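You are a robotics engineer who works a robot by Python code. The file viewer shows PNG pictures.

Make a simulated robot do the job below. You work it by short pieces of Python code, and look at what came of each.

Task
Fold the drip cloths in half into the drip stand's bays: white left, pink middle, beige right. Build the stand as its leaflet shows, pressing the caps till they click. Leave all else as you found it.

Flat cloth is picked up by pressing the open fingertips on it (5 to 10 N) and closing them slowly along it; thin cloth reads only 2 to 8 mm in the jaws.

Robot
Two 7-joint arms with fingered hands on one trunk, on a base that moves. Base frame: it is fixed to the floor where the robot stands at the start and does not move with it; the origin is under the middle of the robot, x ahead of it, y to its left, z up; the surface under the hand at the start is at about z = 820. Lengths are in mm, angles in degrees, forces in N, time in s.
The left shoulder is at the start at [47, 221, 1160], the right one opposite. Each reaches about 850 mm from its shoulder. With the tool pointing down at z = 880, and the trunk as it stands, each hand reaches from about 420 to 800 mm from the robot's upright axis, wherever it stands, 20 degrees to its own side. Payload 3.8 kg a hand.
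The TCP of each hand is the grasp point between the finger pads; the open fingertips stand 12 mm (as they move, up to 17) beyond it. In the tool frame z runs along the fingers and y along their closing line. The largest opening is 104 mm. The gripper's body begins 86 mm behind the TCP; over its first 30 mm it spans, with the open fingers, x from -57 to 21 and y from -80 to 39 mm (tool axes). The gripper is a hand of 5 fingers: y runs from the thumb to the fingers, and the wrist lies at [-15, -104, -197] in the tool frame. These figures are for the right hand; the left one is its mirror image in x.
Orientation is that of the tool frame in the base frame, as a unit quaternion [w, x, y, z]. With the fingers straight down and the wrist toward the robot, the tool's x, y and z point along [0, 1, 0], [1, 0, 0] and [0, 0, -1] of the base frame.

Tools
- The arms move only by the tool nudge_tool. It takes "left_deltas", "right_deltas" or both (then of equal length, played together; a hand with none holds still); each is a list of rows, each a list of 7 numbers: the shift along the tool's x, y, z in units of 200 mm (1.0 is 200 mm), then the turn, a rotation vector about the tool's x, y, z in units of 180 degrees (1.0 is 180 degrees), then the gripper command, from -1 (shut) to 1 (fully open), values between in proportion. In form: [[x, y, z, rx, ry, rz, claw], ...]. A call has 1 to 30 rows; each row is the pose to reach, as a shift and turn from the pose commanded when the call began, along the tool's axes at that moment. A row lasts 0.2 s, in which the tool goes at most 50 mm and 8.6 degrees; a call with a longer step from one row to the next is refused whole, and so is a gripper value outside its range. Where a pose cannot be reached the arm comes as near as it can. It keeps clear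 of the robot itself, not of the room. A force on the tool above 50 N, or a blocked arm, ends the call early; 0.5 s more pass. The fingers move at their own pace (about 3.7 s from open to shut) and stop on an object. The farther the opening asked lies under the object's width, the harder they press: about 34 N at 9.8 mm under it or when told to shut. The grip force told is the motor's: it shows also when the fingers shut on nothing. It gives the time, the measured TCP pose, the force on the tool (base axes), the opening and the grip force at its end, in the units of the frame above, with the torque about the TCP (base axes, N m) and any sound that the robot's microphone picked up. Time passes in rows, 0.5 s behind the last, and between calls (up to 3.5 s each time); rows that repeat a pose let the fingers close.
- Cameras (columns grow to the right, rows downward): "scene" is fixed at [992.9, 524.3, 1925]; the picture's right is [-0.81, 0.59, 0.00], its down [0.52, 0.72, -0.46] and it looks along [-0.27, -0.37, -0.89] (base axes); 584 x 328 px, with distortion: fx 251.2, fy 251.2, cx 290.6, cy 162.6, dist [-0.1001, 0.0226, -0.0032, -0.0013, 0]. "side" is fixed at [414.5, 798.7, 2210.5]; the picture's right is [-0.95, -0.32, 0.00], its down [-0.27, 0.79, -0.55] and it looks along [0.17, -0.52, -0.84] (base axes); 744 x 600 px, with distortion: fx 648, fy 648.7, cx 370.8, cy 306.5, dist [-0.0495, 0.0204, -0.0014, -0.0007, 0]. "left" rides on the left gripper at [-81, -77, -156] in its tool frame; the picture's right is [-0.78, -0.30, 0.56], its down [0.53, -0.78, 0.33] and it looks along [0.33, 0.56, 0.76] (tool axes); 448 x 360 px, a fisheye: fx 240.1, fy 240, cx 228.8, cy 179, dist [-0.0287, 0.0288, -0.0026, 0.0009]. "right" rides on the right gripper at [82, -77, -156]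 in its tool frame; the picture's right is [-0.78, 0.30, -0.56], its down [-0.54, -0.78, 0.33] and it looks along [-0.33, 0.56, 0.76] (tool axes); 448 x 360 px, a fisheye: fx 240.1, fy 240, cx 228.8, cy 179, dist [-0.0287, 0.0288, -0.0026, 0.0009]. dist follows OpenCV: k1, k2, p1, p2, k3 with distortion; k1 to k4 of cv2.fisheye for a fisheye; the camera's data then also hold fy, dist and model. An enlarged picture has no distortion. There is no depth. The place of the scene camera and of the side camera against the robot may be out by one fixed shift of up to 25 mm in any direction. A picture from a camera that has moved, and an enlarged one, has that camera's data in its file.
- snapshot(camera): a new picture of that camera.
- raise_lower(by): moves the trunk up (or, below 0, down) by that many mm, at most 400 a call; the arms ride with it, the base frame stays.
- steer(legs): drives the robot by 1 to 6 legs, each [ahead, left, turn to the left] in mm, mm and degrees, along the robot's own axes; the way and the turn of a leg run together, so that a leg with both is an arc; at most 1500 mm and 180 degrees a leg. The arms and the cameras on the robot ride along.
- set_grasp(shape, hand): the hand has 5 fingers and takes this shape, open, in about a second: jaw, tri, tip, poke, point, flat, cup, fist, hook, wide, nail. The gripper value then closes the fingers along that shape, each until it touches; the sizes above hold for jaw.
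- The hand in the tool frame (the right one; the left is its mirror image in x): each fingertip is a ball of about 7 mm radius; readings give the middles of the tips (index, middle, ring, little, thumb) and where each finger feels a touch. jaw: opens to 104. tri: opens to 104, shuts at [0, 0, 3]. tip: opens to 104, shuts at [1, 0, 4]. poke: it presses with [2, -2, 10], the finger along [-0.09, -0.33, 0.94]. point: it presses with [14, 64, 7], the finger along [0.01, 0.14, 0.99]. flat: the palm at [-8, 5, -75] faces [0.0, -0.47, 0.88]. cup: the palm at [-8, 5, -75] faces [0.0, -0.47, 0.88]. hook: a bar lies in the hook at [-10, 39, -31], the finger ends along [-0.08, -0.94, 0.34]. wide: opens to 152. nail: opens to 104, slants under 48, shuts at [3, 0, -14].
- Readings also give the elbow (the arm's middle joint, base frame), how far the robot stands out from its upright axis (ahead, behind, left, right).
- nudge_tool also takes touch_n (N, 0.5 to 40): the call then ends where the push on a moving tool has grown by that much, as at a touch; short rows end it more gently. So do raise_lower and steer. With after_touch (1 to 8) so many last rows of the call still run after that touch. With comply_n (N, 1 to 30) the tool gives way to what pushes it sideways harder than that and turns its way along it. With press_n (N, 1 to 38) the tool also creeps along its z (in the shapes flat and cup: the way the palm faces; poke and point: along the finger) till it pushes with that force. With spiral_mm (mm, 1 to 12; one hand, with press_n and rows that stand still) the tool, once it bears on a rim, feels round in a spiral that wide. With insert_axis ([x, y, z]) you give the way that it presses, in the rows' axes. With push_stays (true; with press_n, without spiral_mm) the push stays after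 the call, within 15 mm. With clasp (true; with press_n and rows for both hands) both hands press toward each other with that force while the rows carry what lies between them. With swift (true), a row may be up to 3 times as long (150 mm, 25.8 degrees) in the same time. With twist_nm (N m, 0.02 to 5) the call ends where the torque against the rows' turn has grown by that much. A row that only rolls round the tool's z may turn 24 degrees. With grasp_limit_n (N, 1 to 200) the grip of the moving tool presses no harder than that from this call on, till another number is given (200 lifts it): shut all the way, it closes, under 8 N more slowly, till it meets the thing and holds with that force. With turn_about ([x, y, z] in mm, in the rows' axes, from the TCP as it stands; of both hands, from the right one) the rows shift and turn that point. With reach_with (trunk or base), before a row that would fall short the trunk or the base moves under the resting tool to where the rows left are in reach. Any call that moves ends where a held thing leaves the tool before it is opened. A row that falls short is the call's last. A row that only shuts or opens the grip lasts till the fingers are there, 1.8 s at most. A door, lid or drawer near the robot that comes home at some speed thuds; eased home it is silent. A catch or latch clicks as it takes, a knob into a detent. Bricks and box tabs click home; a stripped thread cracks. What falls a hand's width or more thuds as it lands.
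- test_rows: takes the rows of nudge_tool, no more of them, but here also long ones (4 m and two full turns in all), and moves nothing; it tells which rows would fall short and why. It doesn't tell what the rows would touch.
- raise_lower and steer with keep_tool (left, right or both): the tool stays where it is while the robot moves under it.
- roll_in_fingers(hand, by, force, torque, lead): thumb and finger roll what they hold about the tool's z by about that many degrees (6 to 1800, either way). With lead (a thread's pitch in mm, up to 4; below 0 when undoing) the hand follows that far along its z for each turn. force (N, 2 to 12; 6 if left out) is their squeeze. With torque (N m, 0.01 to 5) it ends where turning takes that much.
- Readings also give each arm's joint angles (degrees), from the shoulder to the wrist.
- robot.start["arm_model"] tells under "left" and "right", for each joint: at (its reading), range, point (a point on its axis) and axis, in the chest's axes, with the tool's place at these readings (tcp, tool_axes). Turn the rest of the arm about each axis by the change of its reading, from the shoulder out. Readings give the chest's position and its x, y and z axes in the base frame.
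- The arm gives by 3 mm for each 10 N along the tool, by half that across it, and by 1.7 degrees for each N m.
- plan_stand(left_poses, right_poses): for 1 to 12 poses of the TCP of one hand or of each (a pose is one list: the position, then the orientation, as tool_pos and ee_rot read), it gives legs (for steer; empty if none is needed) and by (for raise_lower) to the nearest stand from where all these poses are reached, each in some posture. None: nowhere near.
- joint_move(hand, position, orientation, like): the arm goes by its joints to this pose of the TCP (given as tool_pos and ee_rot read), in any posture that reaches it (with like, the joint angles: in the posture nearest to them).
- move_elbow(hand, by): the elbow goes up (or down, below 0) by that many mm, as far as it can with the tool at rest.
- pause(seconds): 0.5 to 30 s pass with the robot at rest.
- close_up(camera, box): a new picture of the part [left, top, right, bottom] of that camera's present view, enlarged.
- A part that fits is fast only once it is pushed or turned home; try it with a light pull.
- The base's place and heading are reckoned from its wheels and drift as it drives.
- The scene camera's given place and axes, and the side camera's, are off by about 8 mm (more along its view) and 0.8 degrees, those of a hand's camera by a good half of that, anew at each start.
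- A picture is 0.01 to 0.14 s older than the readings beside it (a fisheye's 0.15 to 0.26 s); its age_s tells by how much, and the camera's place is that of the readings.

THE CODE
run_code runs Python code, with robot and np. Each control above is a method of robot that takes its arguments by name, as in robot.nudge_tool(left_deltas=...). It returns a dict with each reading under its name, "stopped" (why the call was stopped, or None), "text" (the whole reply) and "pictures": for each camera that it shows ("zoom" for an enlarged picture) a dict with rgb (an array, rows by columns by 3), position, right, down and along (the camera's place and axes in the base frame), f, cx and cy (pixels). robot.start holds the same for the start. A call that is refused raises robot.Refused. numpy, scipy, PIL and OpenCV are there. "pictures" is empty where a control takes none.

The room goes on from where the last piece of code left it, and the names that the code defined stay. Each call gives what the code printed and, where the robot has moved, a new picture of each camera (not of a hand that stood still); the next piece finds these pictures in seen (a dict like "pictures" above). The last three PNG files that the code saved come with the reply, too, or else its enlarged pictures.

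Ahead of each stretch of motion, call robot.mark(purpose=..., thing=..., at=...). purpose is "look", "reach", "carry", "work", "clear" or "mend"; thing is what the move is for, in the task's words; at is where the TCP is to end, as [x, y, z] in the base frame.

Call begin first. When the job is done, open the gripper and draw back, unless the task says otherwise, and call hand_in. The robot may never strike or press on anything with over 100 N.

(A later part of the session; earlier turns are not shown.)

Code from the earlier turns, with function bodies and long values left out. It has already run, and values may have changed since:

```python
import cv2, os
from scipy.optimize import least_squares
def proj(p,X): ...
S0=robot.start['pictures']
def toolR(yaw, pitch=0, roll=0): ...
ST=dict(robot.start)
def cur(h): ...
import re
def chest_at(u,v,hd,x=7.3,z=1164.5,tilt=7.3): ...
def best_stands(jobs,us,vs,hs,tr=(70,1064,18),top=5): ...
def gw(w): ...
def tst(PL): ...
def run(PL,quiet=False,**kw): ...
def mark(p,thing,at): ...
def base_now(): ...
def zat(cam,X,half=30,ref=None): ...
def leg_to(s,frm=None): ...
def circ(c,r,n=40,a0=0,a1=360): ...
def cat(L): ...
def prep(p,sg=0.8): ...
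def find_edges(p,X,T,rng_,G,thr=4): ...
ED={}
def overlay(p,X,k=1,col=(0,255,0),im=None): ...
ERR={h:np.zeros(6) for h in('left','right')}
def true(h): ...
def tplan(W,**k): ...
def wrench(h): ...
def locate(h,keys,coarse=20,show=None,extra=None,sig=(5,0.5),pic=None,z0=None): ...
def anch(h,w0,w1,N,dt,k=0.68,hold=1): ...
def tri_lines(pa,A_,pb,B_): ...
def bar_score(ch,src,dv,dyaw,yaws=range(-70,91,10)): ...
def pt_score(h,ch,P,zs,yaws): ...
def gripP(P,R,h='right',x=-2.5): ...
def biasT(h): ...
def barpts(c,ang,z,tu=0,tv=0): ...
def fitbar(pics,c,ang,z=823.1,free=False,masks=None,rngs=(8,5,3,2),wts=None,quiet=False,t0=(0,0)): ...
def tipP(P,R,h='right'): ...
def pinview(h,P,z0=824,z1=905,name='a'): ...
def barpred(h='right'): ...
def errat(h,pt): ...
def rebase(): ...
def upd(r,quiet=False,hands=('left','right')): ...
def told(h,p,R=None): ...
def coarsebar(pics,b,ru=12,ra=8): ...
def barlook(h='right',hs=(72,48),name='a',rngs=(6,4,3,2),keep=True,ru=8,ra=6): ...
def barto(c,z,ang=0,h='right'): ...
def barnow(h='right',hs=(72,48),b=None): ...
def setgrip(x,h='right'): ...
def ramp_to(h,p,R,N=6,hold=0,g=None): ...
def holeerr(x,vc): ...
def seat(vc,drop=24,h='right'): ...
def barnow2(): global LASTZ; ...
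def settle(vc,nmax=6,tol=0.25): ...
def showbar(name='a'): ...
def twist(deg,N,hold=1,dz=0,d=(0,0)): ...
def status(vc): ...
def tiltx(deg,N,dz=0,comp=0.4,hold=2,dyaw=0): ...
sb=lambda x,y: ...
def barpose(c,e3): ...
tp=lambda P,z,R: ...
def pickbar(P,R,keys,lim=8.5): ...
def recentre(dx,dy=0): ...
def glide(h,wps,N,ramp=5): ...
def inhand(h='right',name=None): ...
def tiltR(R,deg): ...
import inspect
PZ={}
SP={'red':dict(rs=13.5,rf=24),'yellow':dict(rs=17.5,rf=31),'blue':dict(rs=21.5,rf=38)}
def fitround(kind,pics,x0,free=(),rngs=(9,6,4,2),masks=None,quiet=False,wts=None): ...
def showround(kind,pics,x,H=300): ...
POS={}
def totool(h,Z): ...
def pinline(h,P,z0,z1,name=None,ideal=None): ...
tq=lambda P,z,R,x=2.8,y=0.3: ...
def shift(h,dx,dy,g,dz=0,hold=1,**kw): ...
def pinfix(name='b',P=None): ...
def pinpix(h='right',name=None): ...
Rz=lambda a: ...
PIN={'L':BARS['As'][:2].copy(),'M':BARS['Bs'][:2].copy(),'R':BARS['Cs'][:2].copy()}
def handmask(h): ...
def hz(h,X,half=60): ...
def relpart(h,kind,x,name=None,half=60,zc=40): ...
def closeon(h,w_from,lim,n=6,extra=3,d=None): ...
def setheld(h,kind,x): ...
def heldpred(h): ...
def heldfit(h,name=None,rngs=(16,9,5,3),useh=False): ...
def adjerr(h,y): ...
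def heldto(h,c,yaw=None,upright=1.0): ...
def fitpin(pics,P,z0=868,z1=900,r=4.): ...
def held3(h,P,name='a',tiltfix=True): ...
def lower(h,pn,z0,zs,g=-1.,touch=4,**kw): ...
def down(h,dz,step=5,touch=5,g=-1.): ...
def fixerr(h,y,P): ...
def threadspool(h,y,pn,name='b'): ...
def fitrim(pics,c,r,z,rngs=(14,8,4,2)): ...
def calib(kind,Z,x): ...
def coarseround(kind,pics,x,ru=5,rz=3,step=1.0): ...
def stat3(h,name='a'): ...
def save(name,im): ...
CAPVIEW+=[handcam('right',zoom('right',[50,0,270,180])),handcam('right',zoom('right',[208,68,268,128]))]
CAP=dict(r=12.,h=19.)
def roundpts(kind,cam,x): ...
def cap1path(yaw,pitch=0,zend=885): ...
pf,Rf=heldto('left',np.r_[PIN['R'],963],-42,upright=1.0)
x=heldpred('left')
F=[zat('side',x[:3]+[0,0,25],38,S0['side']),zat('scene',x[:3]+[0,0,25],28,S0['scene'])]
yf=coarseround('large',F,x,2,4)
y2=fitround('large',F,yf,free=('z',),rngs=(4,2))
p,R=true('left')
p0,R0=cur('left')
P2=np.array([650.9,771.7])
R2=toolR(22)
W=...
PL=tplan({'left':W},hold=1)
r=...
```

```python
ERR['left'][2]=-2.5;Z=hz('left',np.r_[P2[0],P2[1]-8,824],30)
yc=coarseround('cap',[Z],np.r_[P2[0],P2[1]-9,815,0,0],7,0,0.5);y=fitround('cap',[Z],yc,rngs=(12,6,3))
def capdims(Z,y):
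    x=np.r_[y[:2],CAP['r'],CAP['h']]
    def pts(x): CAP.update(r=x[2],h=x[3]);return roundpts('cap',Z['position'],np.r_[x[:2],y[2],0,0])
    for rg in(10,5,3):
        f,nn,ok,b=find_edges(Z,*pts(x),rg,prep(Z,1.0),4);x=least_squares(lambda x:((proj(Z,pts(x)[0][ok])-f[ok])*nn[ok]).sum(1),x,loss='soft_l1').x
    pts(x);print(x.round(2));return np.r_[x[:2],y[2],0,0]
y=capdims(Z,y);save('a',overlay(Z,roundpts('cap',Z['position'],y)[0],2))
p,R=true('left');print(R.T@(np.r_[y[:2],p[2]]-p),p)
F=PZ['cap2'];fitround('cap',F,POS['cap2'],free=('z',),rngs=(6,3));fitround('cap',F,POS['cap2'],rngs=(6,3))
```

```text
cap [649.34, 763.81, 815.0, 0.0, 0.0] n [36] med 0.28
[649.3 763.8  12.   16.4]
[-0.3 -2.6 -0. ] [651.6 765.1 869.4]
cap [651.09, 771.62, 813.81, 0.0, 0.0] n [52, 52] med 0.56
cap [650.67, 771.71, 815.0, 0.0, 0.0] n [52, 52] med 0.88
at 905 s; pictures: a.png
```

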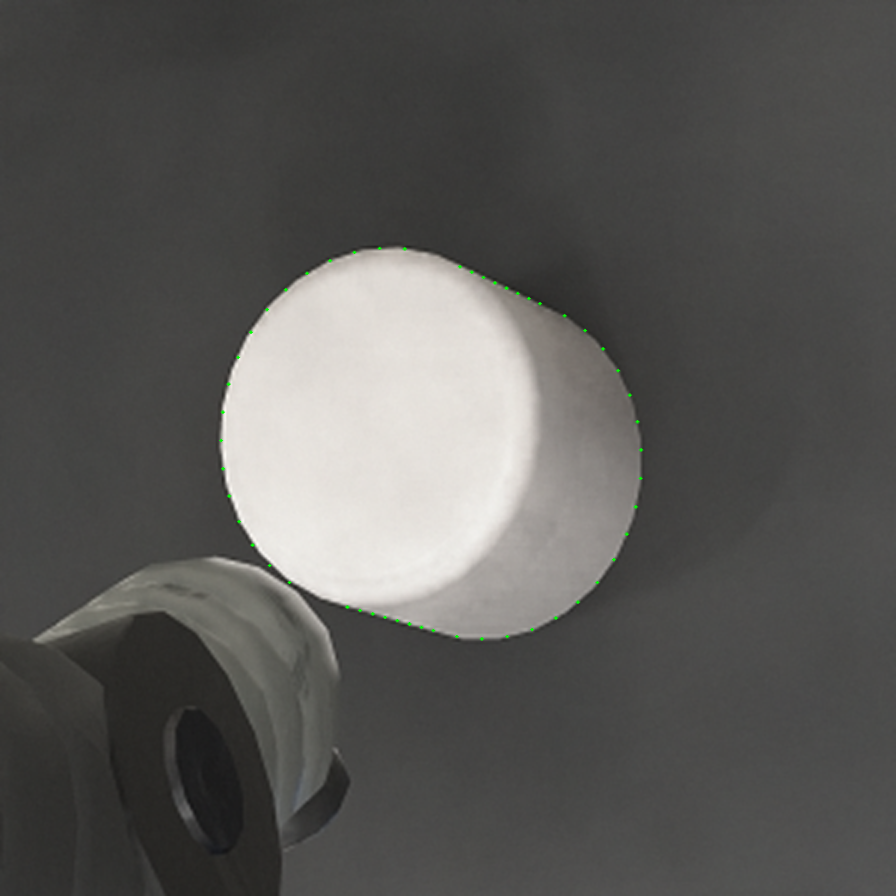

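```python
P2=np.array([650.8,771.7]);fixerr('left',y,P2);POS['cap2']=np.r_[P2,815,0,0]
def capview(h,x,name=None,ru=4,free=()):
    Z=hz(h,np.array(x[:3])+[0,0,9],32);yc=coarseround('cap',[Z],np.array(x,float),ru,0,0.5);y=fitround('cap',[Z],yc,rngs=(8,4,3),free=free)
    if name: save(name,overlay(Z,roundpts('cap',Z['position'],y)[0],1.5))
    p,R=true(h);d=R.T@(np.r_[y[:2],y[2]+13]-p);print('in tool',d.round(1));return y,d
pt,Rt=told('left',np.r_[P2,828.5]-R2[:,1]*0.5,R2);p0,R0=cur('left')
L=[(np.r_[pt[:2],pt[2]+dz],Rt,gw(38)) for dz in(34,26,19,13,8,4,1.5,0,0)]
r=run({'left':L},touch_n=3);y,d=capview('left',POS['cap2'],'a');fixerr('left',y,P2)
assert np.hypot(*d[:2])<4
w0=wrench('left');closeon('left',33,20,n=4,extra=4,d=(d[0],d[1]-0.5))
assert all(ST['left_touch'][i] is not None for i in(0,1,4))
setheld('left','cap',POS['cap2']);p,R=true('left');mark('carry','white cap to the middle pin',np.r_[PIN['M'],953])
r=run(glide('left',[(p+[-6,0,20],R,-1.)],3,1),quiet=True);print(r['stopped'],ST['left_grip_width'],ST['left_gripper_force'],ST['left_touch']);y,d=capview('left',heldpred('left'),'b',2,('t',))
```

```text
t 907.2 stopped None base [203.7 207.2] 5.4
  left [645.9 787.3 830.9] yaw 22.4 z [-0.002, -0.006, -1.0] F [-0.6 -0.2  0.7] w 39.1 gf 0.1 q [112, 100, -100, 104, 73, -54, 26] el [ 217.  725. 1043.]
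cap [650.86, 770.72, 815.0, 0.0, 0.0] n [52] med 0.3
in tool [-0.3 -0.5  0.4]
t 909.9 stopped None base [203.7 207.2] 5.4
  left [644.8 786.2 830.6] yaw 22.4 z [0.0, -0.004, -1.0] F [ 0.3 -0.5  0.3] w 20.1 gf 14.3 q [112, 100, -100, 104, 73, -54, 27] el [ 215.  725. 1043.]
  >> left_touch: [[-5.9, 11.7, 2.7], [5.4, 10.8, 2.5], -, -, [-1.3, -11.1, 3.4]]
[[-7.1, 15.6, 2.7], [8.5, 15.1, 3.1], [24.8, -4.8, -64.9], [36.6, -5.3, -69.8], [-0.5, -15.8, 2.5]]
held: bottom in tool [ 0.4  0.9 13.1] axis [-0.004, 0.005, -1.0]
None 20.1 13.8 [[-5.6, 12.1, 3.5], [6.5, 10.9, 3.3], None, None, [-0.4, -10.7, 2.4]]
cap [645.79, 773.47, 835.7, -1.78, 3.39] n [41] med 0.39
in tool [1.1 2.5 0.1]
at 911 s; pictures: scene, left, side, a.png, b.png
```

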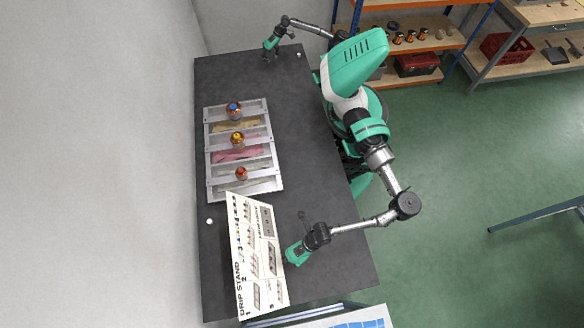

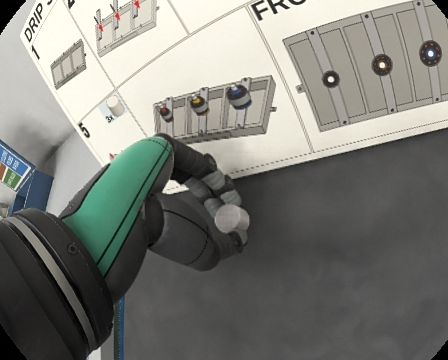

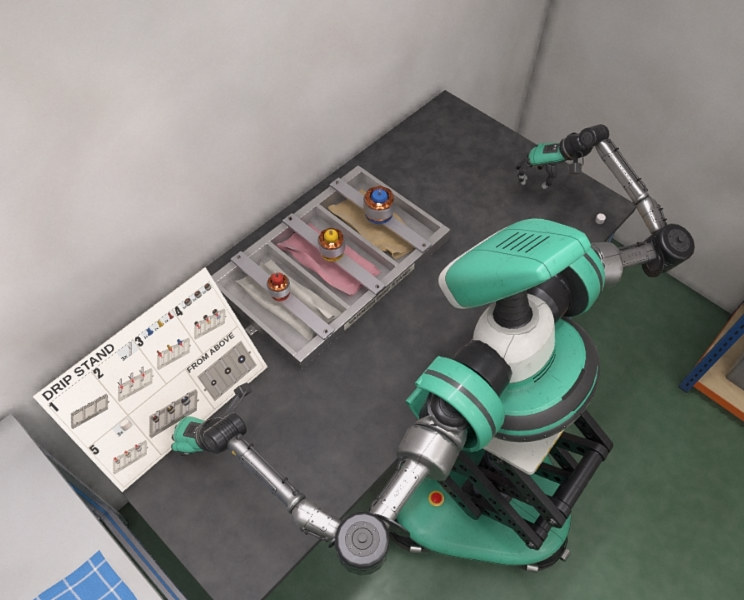

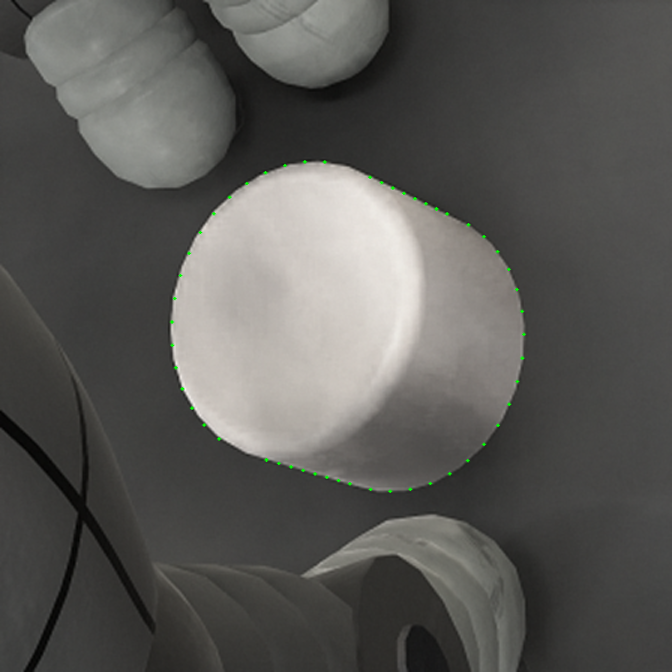

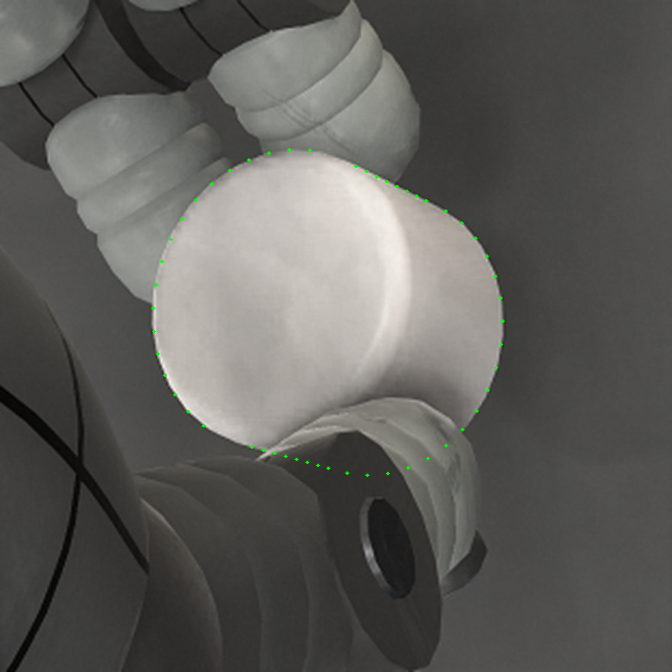

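```python
setheld('left','cap',np.r_[y[:3],y[3:]*0.5])
pf,Rf=heldto('left',np.r_[PIN['M'],960],15,upright=0.0)
W=[(np.array([632,715,910.]),R2,-1.),(np.array([655,490,975.]),toolR(18),-1.),(np.array([750,285,988.]),Rf,-1.),(pf,Rf,-1.)]
PL=glide('left',W,20,5);PL['left']+=[PL['left'][-1]]
def cap3(h,P,name='a'):
    x=heldpred(h);Z=hz(h,x[:3]+[0,0,3],38);yh=coarseround('cap',[Z],x,2,0,0.5);yh=fitround('cap',[Z],yh,free=('t',),rngs=(6,4,3))
    F=[z for z in (zat('side',x[:3],18,S0['side']),zat('scene',x[:3],14,S0['scene'])) if z is not None]
    yf=coarseround('cap',F,np.r_[x[:3],yh[3:]],5,3);yf=fitround('cap',F,yf,free=('z',),rngs=(6,3));y2=fitround('cap',F,yf,free=('z','t'),rngs=(4,2));print('  pred',x.round(1).tolist())
    pin=np.vstack([circ((P[0],P[1],951),2,10)[0],circ((P[0],P[1],938.6),4.5,14)[0]]);ims=showround('cap',[Z],yh,450)+showround('cap',F,yf,450)
    save(name,np.hstack([overlay(p,pin,450/p['rgb'].shape[0],(255,0,0),i)[:450] for p,i in zip([Z]+F,ims)]));return yh,yf,y2
X=np.r_[PIN['M'],945];F=[zat('side',X,14,S0['side']),zat('scene',X,10,S0['scene'])];PINV={'M':F}
for k in 'LR': X=np.r_[PIN[k],945];PINV[k]=[zat('side',X,14,S0['side']),zat('scene',X,10,S0['scene'])]
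if tst(PL):
    r=run(PL);locate('left',['tray','bars'],10,z0=-2.);yh,yf,y2=cap3('left',PIN['M'])
    save('b',np.vstack([np.hstack([overlay(p,np.vstack([circ((*PIN[k],951),2,10)[0],circ((*PIN[k],938.6),4.5,14)[0]]),300/p['rgb'].shape[0],(0,255,0))[:300] for p in PINV[k]]) for k in 'LMR']))
```

```text
held: bottom in tool [ 1.1  2.4 13.1] axis [-0.023, -0.021, -1.0]
test 21 rows: every row is in reach
t 915.2 stopped None base [203.7 207.2] 5.4
  left [800.7 227.1 976.5] yaw 15.5 z [-0.002, -0.008, -1.0] F [-0.1 -0.2  0.1] w 16.5 gf 14.1 q [122, 14, -91, 84, 70, -88, 80] el [ 536.  501. 1140.]
  >> left_touch: [[-6.6, 10.7, 3.0], [7.0, 10.4, 2.8], -, -, [-1.7, -11.0, 3.3]]
left err [ -5.2 -18.5  -1.7] [-0.21, -0.18, -0.66] pts 574 / 644 med px 0.27 true [795.5 208.6 974.8]
cap [797.18, 209.17, 961.66, -2.35, 1.51] n [37] med 0.24
cap [801.07, 206.35, 956.6, -2.35, 1.51] n [24, 25] med 0.65
cap [801.72, 205.94, 955.4, -2.65, 3.86] n [24, 25] med 0.54
  pred [797.5, 210.1, 961.7, -0.9, 0.9]
at 915 s; pictures: scene, left, side, a.png, b.png
```

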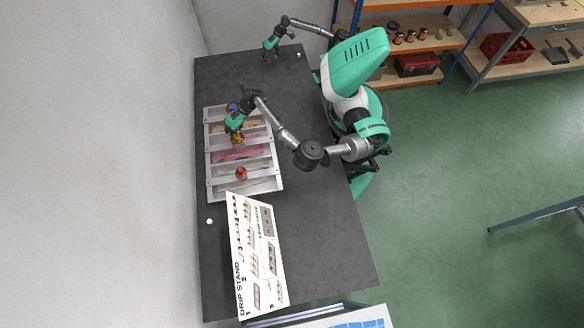

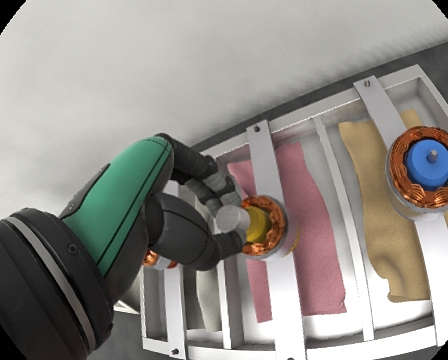

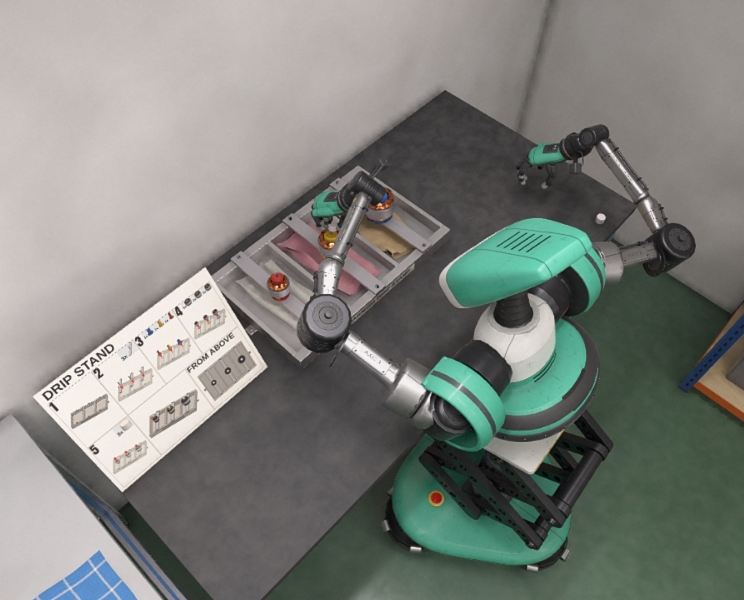

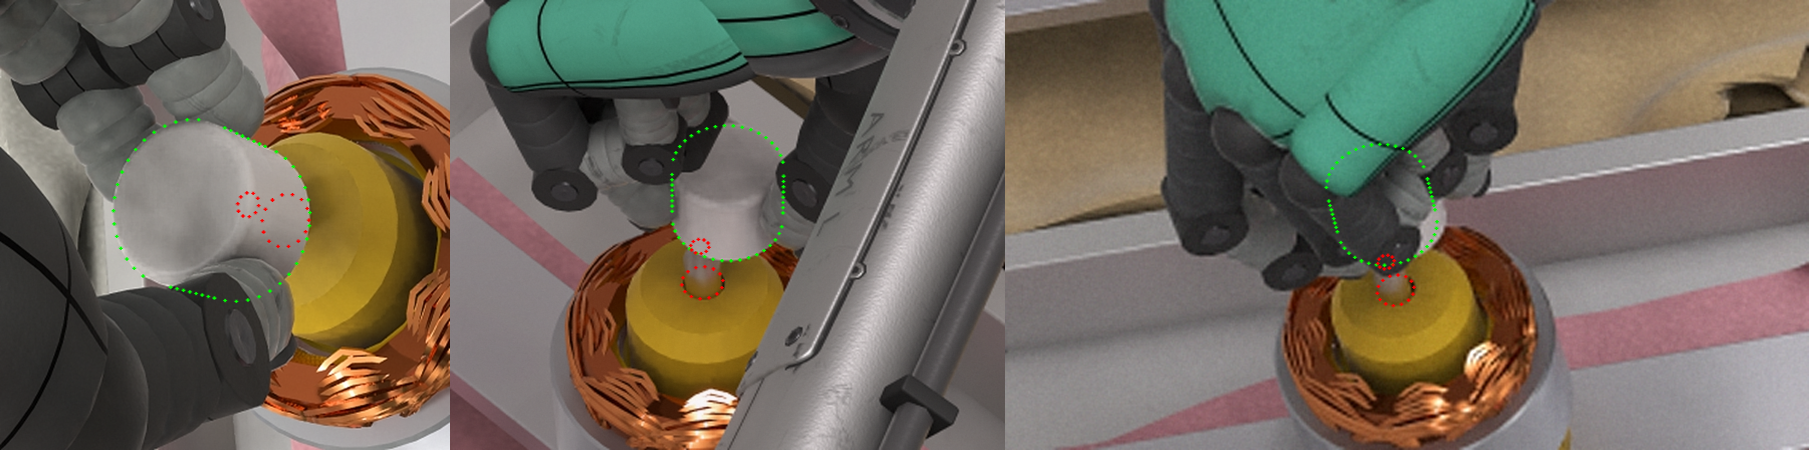

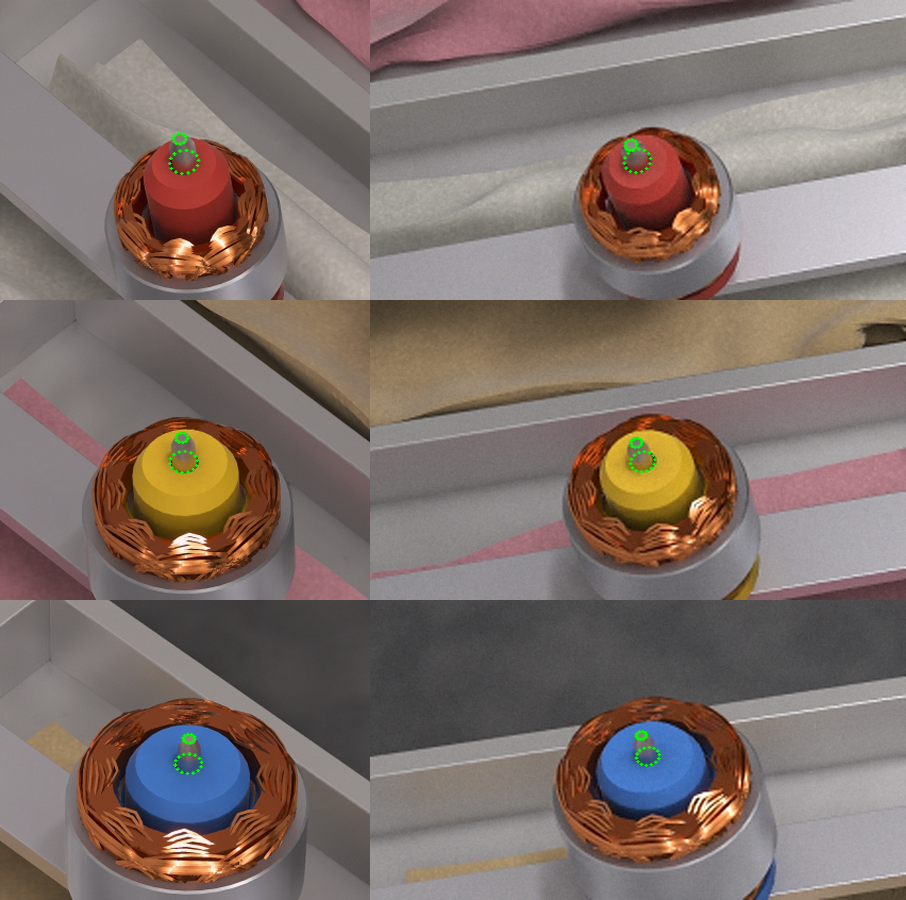

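```python
def spooltop(Z,kind,P,rngs=(14,8,4,3),capx=None):
    g=SP[kind];x=np.array(P[:2],float);az=np.degrees(np.arctan2(*(Z['position'][:2]-x)[::-1]))
    pts=lambda x:cat([circ((*x,938.5),g['rs']-4,24,az-75,az+80),circ((*x,930.5),g['rs'],24,az-75,az+80)])
    for rg in rngs:
        f,nn,ok,b=find_edges(Z,*pts(x),rg,prep(Z,1.5),0.8)
        if capx is not None:
            hull=cv2.convexHull(proj(Z,roundpts('cap',Z['position'],capx)[0]).astype(np.float32));ok&=np.array([cv2.pointPolygonTest(hull,(float(a),float(b_)),True)<-6 for a,b_ in proj(Z,pts(x)[0])])
        ff=lambda y:((proj(Z,pts(y)[0][ok])-f[ok])*nn[ok]).sum(1);x=least_squares(lambda y:np.r_[ff(y),(y-P[:2])*0.2],x,loss='cauchy').x
    print('spool top seen at',x.round(2),ok.sum(),np.median(np.abs(ff(x))).round(2));return x,pts(x)[0]
def cap2v(h,kind,P,name='a',useF=('side','scene')):
    x=heldpred(h);Z=hz(h,x[:3]+[0,0,0],36);yh=coarseround('cap',[Z],x,2,0,0.5);yh=fitround('cap',[Z],yh,free=('t',),rngs=(6,4,3));s,sp=spooltop(Z,kind,P,capx=yh)
    ims=[overlay(Z,sp,450/448,(255,0,0),showround('cap',[Z],yh,450)[0])];out=[];pin=np.vstack([circ((P[0],P[1],951),2,10)[0],circ((P[0],P[1],938.6),4.5,14)[0]])
    for cam in useF:
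        F=zat(cam,x[:3],18 if cam=='side' else 14,S0[cam]);yf=coarseround('cap',[F],np.r_[x[:3],yh[3:]],3,0,0.5);yf=fitround('cap',[F],yf,rngs=(5,3));out.append(yf);ims.append(overlay(F,pin,450/F['rgb'].shape[0],(255,0,0),showround('cap',[F],yf,450)[0]))
    print('  pred',x.round(1).tolist(),'hand off',(yh[:2]-s).round(1),'fixed off',[(o[:2]-P).round(1).tolist() for o in out]);save(name,np.hstack([i[:450] for i in ims]));return yh,s,out
adjerr('left',np.array([797.6,209.2,961.7,-1.9,1.3]))
p1,R1_=heldto('left',np.r_[803.1,213.0,954.5]);run({'left':ramp_to('left',p1,R1_,4,1)},quiet=True);yh,s,out=cap2v('left','yellow',np.array([803.2,213.0]))
```

```text
held: bottom in tool [ 1.1  2.6 13.1] axis [-0.025, -0.039, -0.999]
cap [802.09, 212.88, 954.51, -0.91, 2.0] n [40] med 0.21
spool top seen at [802.3 213.8] 27 0.12
cap [803.11, 213.39, 954.51, -0.91, 2.0] n [34] med 0.54
cap [800.74, 211.57, 954.51, -0.91, 2.0] n [22] med 1.15
  pred [802.7, 213.2, 954.5, -0.1, 0.2] hand off [-0.2 -0.9] fixed off [[-0.1, 0.4], [-2.5, -1.4]]
at 916 s; pictures: scene, left, side, a.png
```

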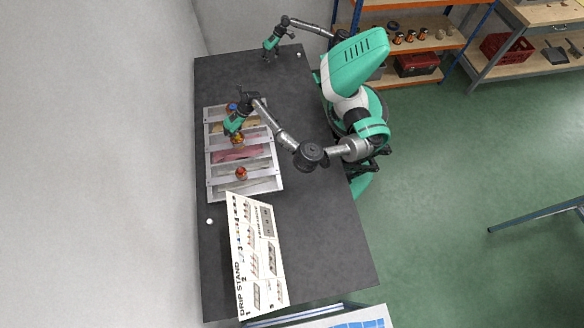

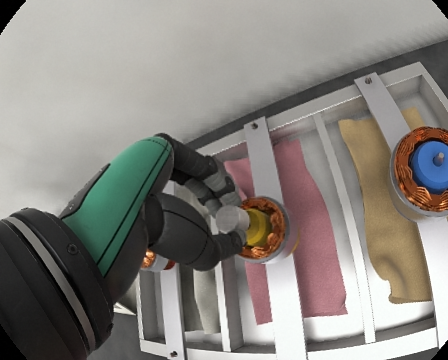

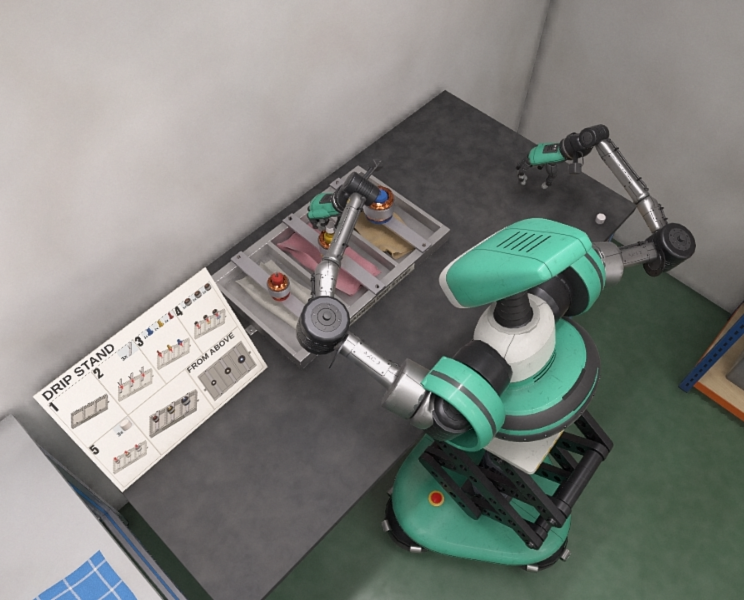

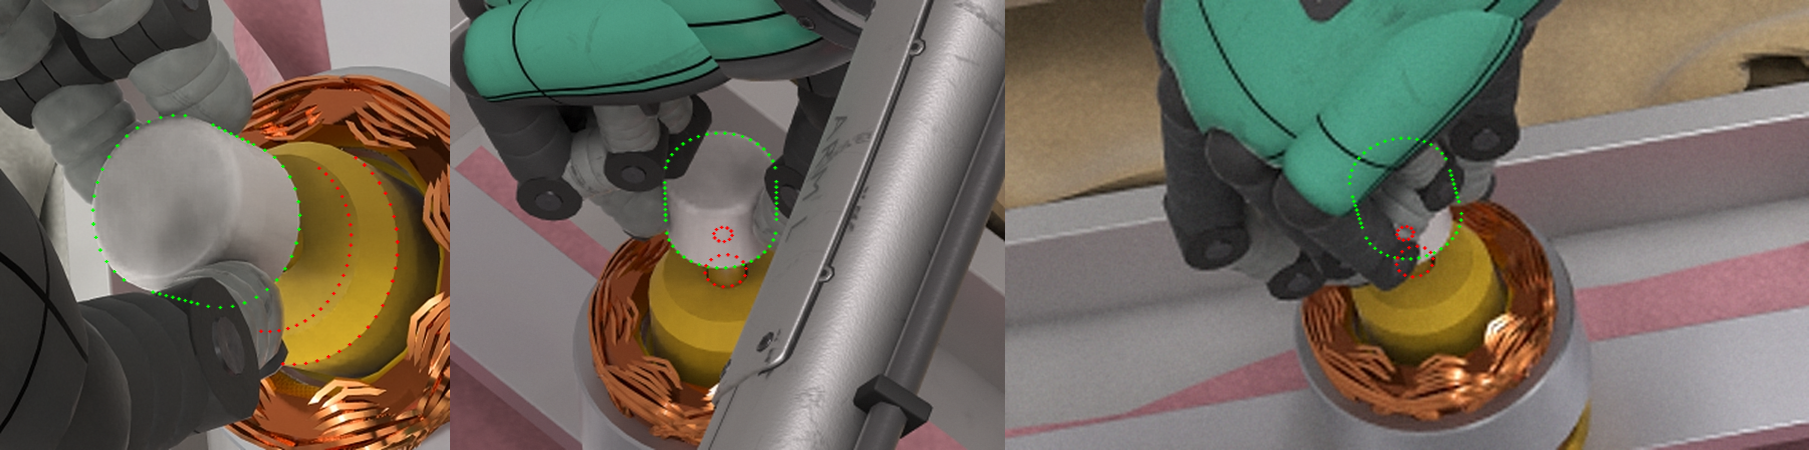

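```python
def rep(h,w0,r):
    print(ST['time'],r['stopped'],'dF',(wrench(h)-w0)[:3].round(1),'bottom',heldpred(h)[:3].round(1),'w',ST[h+'_grip_width'],ST[h+'_gripper_force'],r.get(h+'_touch'),[l for l in r['text'].split('\n') if re.search('sound|click|thud|press',l)])
h='left';p0,R0=cur(h);wc0=wrench(h)
L=[(p0+[0.1,0.2,-z],R0,-1.) for z in (2,4,6,8,10,12,14,16,17.5)]
r=run({h:L},quiet=True,touch_n=4);rep(h,wc0,r);yh,s,out=cap2v('left','yellow',np.array([803.2,213.0]),useF=('side',))
```

```text
918.7 stopped in row 9 (left hand): the force on the tool changed by as much as was asked; the commanded pose now lies on the row's line, as far along as the tool got dF [-1.4 -1.1 -1.3] bottom [802.7 213.4 940.7] w 16.0 19.7 [[-6.8, 10.7, 2.9], [5.7, 9.9, 5.1], None, None, [-0.9, -11.1, 3.2]] []
cap [802.03, 212.83, 940.71, 0.0, -0.62] n [41] med 0.42
spool top seen at [802.6 213.8] 36 1.43
cap [803.32, 212.43, 940.71, 0.0, -0.62] n [38] med 0.73
  pred [802.7, 213.4, 940.7, -0.1, 0.2] hand off [-0.6 -1. ] fixed off [[0.1, -0.6]]
at 919 s; pictures: scene, left, side, a.png
```

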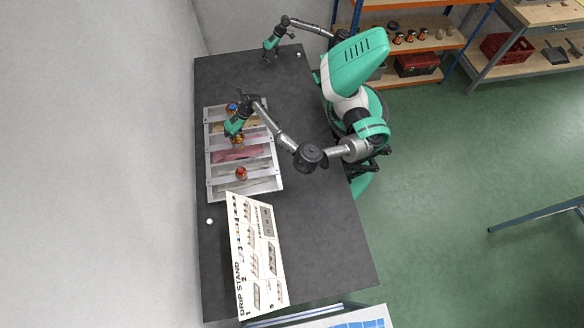

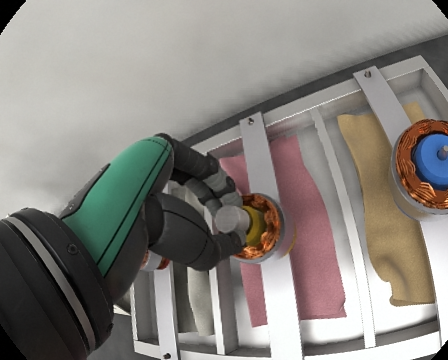

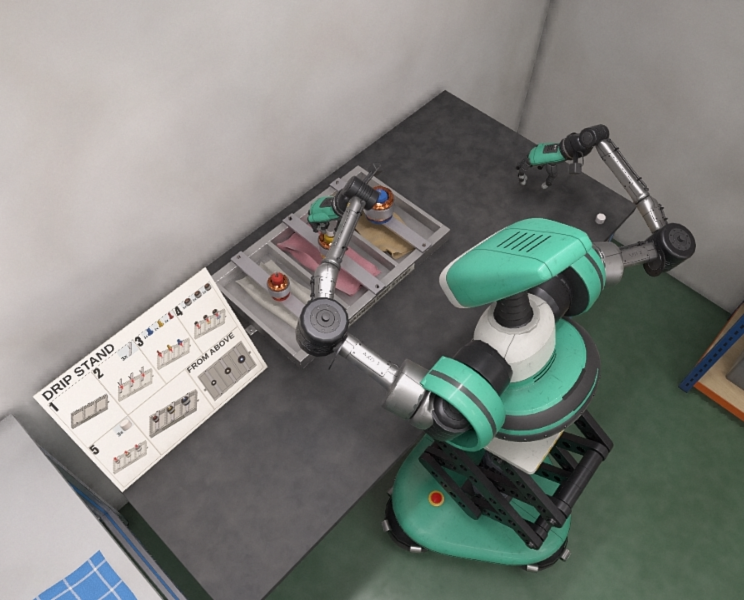

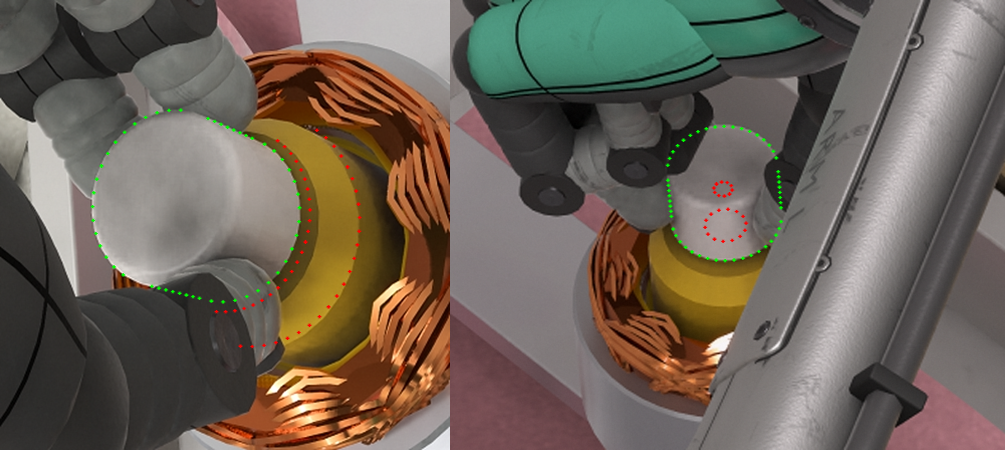

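```python
print([l for l in r['text'].split('\n') if not re.match('(left|right)_(tool|ee|finger|joint|elbow)|chest|stands|robot x|trunk',l)])
mark('work','white cap on the middle pin',np.r_[PIN['M'],951])
p0,R0=cur(h);L=[(p0+[0,0,-z],R0,-1.) for z in (1,2,3,4,5,6,7,8,9,10)]
r=run({h:L},quiet=True,touch_n=18);rep(h,wc0,r);print(r['text']);yh,s,out=cap2v('left','yellow',np.array([803.2,213.0]),useF=('side',))
```

```text
['time: 918.7', 'left_ft_force: [-1.6, -0.7, -0.9]', 'left_wrist_torque: [-0.04, 0.04, 0.0]', 'left_grip_width: 16.0', 'left_gripper_force: 19.7', 'left_shape: tri', 'left_touch: [[-6.8, 10.7, 2.9], [5.7, 9.9, 5.1], -, -, [-0.9, -11.1, 3.2]]', 'right_ft_force: [0.0, 0.1, 0.0]', 'right_wrist_torque: [-0.01, 0.0, -0.02]', 'right_grip_width: 42.6', 'right_gripper_force: 0.0', 'right_shape: tri', "left joints allow a turn about the tool's z of: [120.0, -70.0]", 'heard: snap', "stopped in row 9 (left hand): the force on the tool changed by as much as was asked; the commanded pose now lies on the row's line, as far along as the tool got"]
921.1 None dF [-0.8 -1.6 11.7] bottom [802.8 213.9 939. ] w 16.3 19.7 [[-5.7, 11.2, 2.1], [4.7, 10.0, 7.7], None, None, [-0.8, -10.8, 1.2]] []
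time: 921.1
left_tool_pos: [828.7, -130.8, 953.9]
left_ee_rot: [-0.006, 0.763, 0.646, -0.018]
left_ft_force: [-1.3, -1.4, 12.1]
left_wrist_torque: [0.01, -0.14, 0.0]
left_grip_width: 16.3
left_gripper_force: 19.7
left_shape: tri
left_fingertips: [[-8.9, 14.1, 4.1], [9.2, 14.0, 2.7], [24.8, -5.0, -66.4], [36.9, -4.6, -70.9], [-0.8, -16.3, 3.2]]
left_touch: [[-5.7, 11.2, 2.1], [4.7, 10.0, 7.7], -, -, [-0.8, -10.8, 1.2]]
left_joint angles: [119.3, 14.5, -91.5, 83.3, 69.5, -86.2, 79.9]
left_elbow: [701.9, 230.0, 1125.0]
right_tool_pos: [384.4, -517.7, 901.5]
right_ee_rot: [0.007, 0.719, 0.695, -0.004]
right_ft_force: [0.0, 0.2, -0.1]
right_wrist_torque: [-0.02, 0.0, -0.03]
right_grip_width: 42.6
right_gripper_force: 0.0
right_shape: tri
right_fingertips: [[7.6, 27.8, 4.7], [-8.8, 28.1, 3.9], [-24.9, -7.1, -54.8], [-35.1, -8.0, -62.0], [-0.1, -29.8, 3.3]]
right_joint angles: [120.3, 128.4, -88.9, 112.2, 106.2, -74.6, -35.1]
right_elbow: [45.0, -313.0, 1011.0]
left joints allow a turn about the tool's z of: [120.0, -70.0]
trunk travel left (down, up): [-142.0, 314.0]
robot x, y, heading: [272.2, 101.6, -19.6]
stands out: [660.0, 360.0, 350.0, 640.0]
chest position: [309.6, 88.5, 1062.8]
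chest axes: [[0.9099, -0.3282, -0.2536], [0.3394, 0.9406, 0.0003], [0.2384, -0.0863, 0.9673]]
cap [802.6, 213.18, 939.02, 0.17, -1.72] n [43] med 0.88
spool top seen at [801.8 213.7] 37 0.55
cap [804.34, 211.23, 939.02, 0.17, -1.72] n [33] med 0.82
  pred [802.8, 213.9, 939.0, -0.5, 0.2] hand off [ 0.8 -0.5] fixed off [[1.1, -1.8]]
at 921 s; pictures: scene, side, a.png
```

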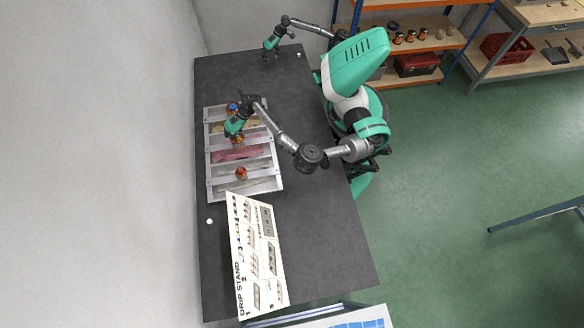

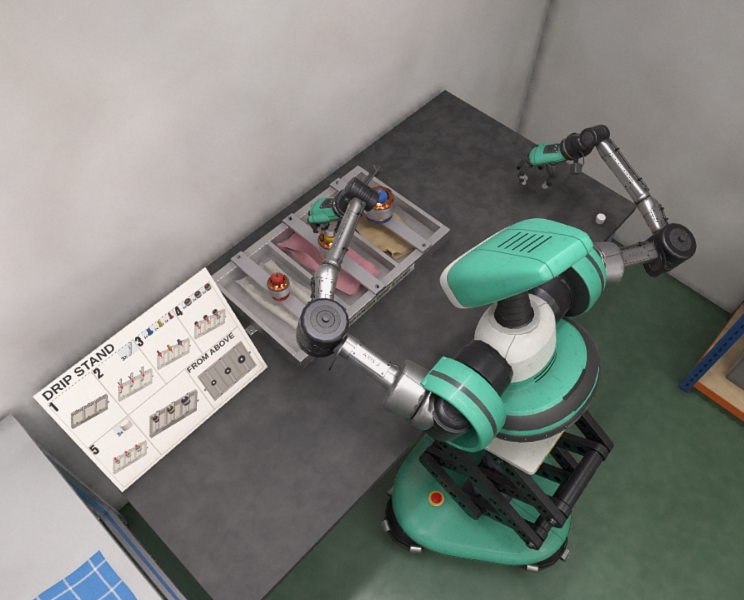

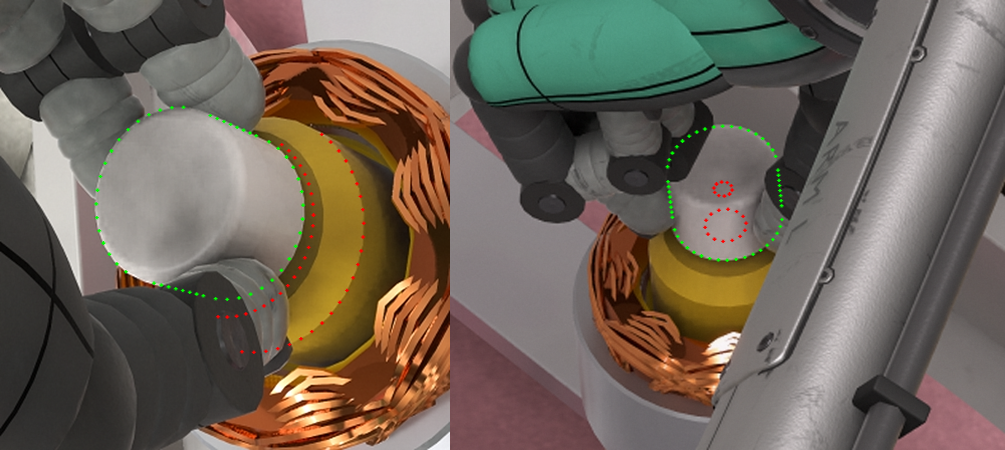

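```python
def rep(h,w0,r):
    print(ST['time'],r['stopped'],'| dF',(wrench(h)-w0)[:3].round(1),'bottom',heldpred(h)[:3].round(1),'w',ST[h+'_grip_width'],ST[h+'_gripper_force'],[l for l in r['text'].split('\n') if re.search('heard|sound|mean force',l)])
_upd1=upd
def upd(r,quiet=False,hands=('left','right')):
    if 'heard' in r: print('HEARD',r['time'],r['heard'])
    return _upd1(r,quiet,hands)
p0,R0=cur(h);L=[(p0+[0,0,z],R0,-1.) for z in (2,4,5,6,7,8,8,8)]
r=run({h:L},quiet=True);rep(h,wc0,r)
```

```text
922.7 None | dF [-0.7 -0.6  1.1] bottom [802.6 213.5 939.8] w 16.9 13.5 ['left_mean force: [-1.35, -0.83, 1.14]', 'right_mean force: [0.13, 0.55, -0.03]']
at 923 s; pictures: scene, side
```

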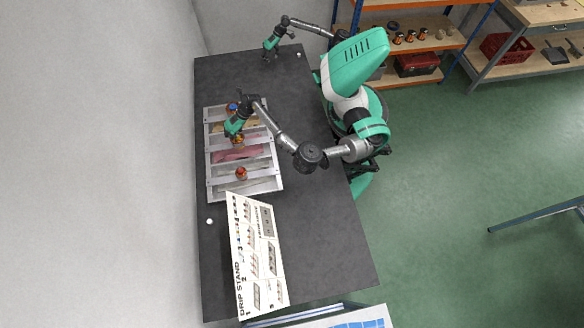

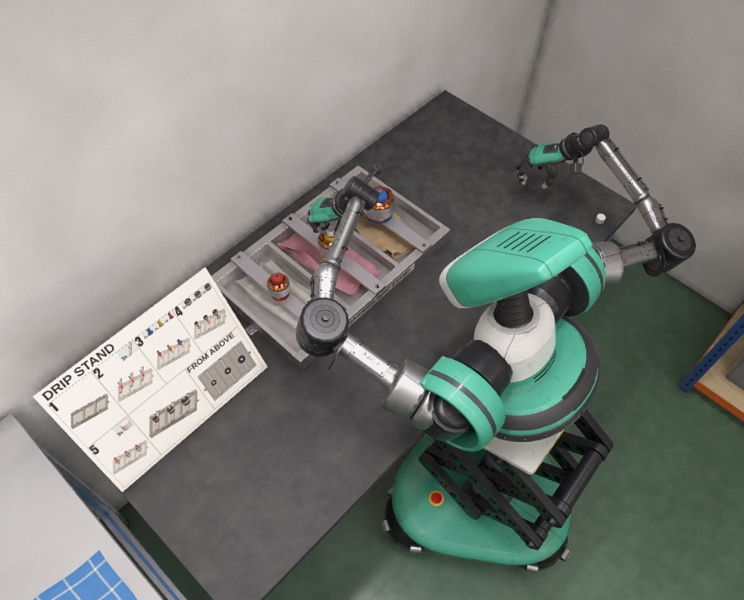

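```python
p0,R0=cur(h);L=[(p0+[0,0,z],R0,-1.) for z in (1.5,3,4,4,4)]
r=run({h:L},quiet=True);rep(h,wc0,r);yh,s,out=cap2v('left','yellow',np.array([803.2,213.0]),useF=('side',))
```

```text
923.9 None | dF [-2.3 -0.9 -5.7] bottom [802.7 213.5 941.1] w 15.4 20.3 ['left_mean force: [-2.04, 0.29, -5.07]', 'right_mean force: [0.46, 0.7, -0.04]']
cap [802.07, 212.47, 941.1, 0.1, -0.18] n [39] med 0.24
spool top seen at [802.  213.9] 40 0.66
cap [803.33, 212.68, 941.1, 0.1, -0.18] n [38] med 0.89
  pred [802.7, 213.5, 941.1, 0.2, 0.4] hand off [ 0.  -1.4] fixed off [[0.1, -0.3]]
at 924 s; pictures: scene, side, a.png
```

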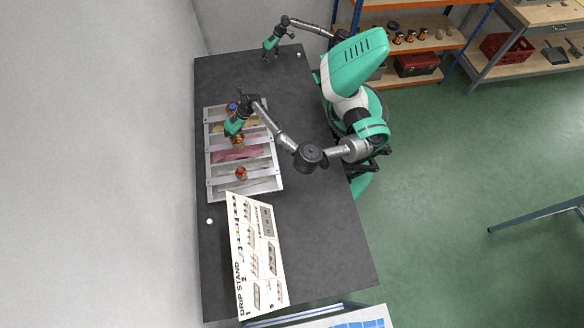

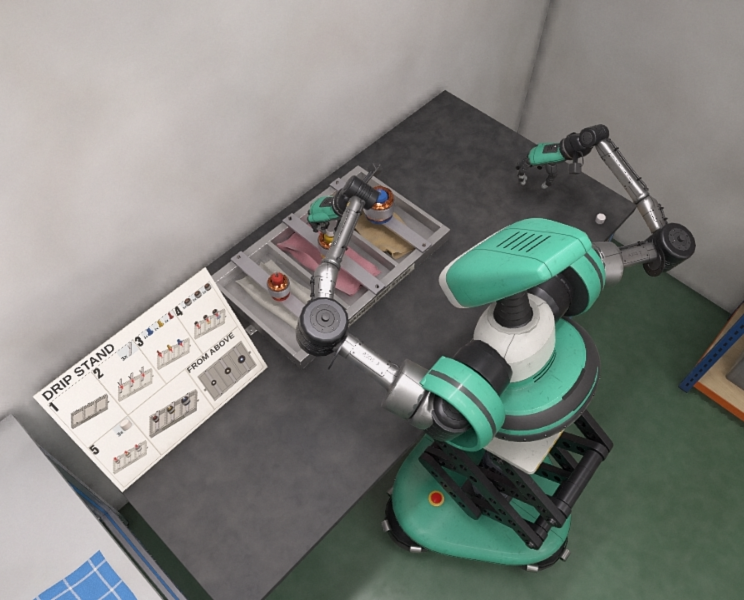

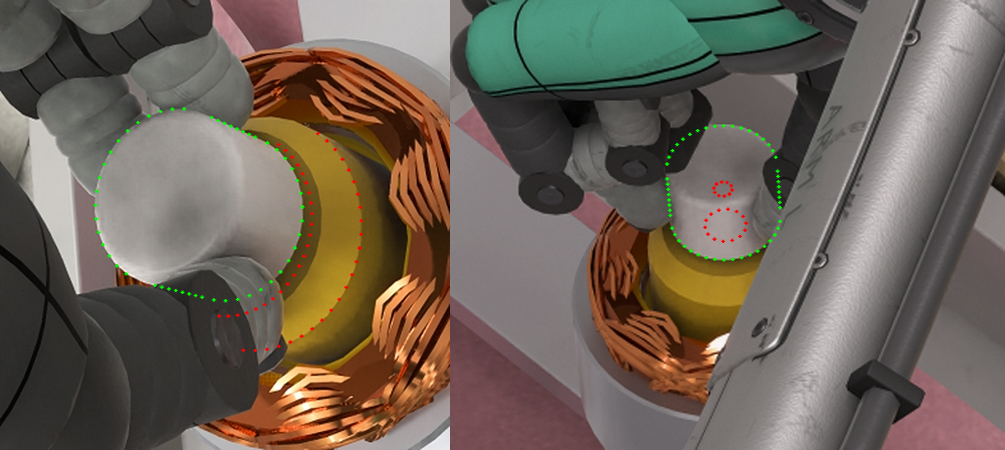

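```python
X=np.array([982,563,825.]);Fs=zat('scene',X,12,S0['scene'])
V=[Fs,CAPVIEW[1],CAPVIEW[3],CAPVIEW[5]];ims=[]
for p in V:
    yc=coarseround('cap',[p],np.array([982,563,815,0,0.]),8,0,1);y=fitround('cap',[p],yc,rngs=(6,3));ims+=showround('cap',[p],y,300)
save('a',np.hstack([i[:300] for i in ims]))
F2=zat('scene',np.array([900,620,900.]),60,S0['scene']);save('b',cv2.resize(F2['rgb'],None,fx=2,fy=2,interpolation=cv2.INTER_CUBIC))
save('c',np.hstack([cv2.resize(CAPVIEW[i]['rgb'],None,fx=2,fy=2,interpolation=cv2.INTER_CUBIC) for i in(2,4)]))
print(ED['leaf'][0][::25].round().tolist());print(ED['table'][0][::40].round().tolist());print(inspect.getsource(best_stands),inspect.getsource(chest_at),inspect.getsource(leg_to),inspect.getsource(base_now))
```

```text
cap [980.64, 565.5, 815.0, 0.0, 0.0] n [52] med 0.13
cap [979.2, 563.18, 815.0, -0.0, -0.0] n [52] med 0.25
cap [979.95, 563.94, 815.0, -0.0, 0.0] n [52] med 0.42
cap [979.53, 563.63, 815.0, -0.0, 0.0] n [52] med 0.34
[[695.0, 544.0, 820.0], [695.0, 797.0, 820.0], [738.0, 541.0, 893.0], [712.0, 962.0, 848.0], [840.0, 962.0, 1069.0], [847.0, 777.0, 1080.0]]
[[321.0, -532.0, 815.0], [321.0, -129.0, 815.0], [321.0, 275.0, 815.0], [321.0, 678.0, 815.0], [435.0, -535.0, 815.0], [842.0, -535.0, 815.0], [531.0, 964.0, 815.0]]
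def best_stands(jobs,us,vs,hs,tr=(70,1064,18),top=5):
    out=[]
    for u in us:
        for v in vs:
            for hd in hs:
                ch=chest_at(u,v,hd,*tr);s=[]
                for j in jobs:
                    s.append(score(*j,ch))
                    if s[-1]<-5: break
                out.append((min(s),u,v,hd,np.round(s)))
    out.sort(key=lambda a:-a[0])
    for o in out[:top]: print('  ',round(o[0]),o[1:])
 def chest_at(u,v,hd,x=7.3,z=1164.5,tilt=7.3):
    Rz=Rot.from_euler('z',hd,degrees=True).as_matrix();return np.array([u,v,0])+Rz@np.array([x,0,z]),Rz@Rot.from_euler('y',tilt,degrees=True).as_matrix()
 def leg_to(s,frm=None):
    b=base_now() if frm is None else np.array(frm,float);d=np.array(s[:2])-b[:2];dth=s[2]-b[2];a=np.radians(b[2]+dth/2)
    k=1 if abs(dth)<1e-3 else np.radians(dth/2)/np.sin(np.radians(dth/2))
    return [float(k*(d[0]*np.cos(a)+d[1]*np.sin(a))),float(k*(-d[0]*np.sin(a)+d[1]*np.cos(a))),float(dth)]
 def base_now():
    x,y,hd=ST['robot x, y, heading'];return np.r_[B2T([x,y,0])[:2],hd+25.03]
at 924 s; pictures: a.png, b.png, c.png
```

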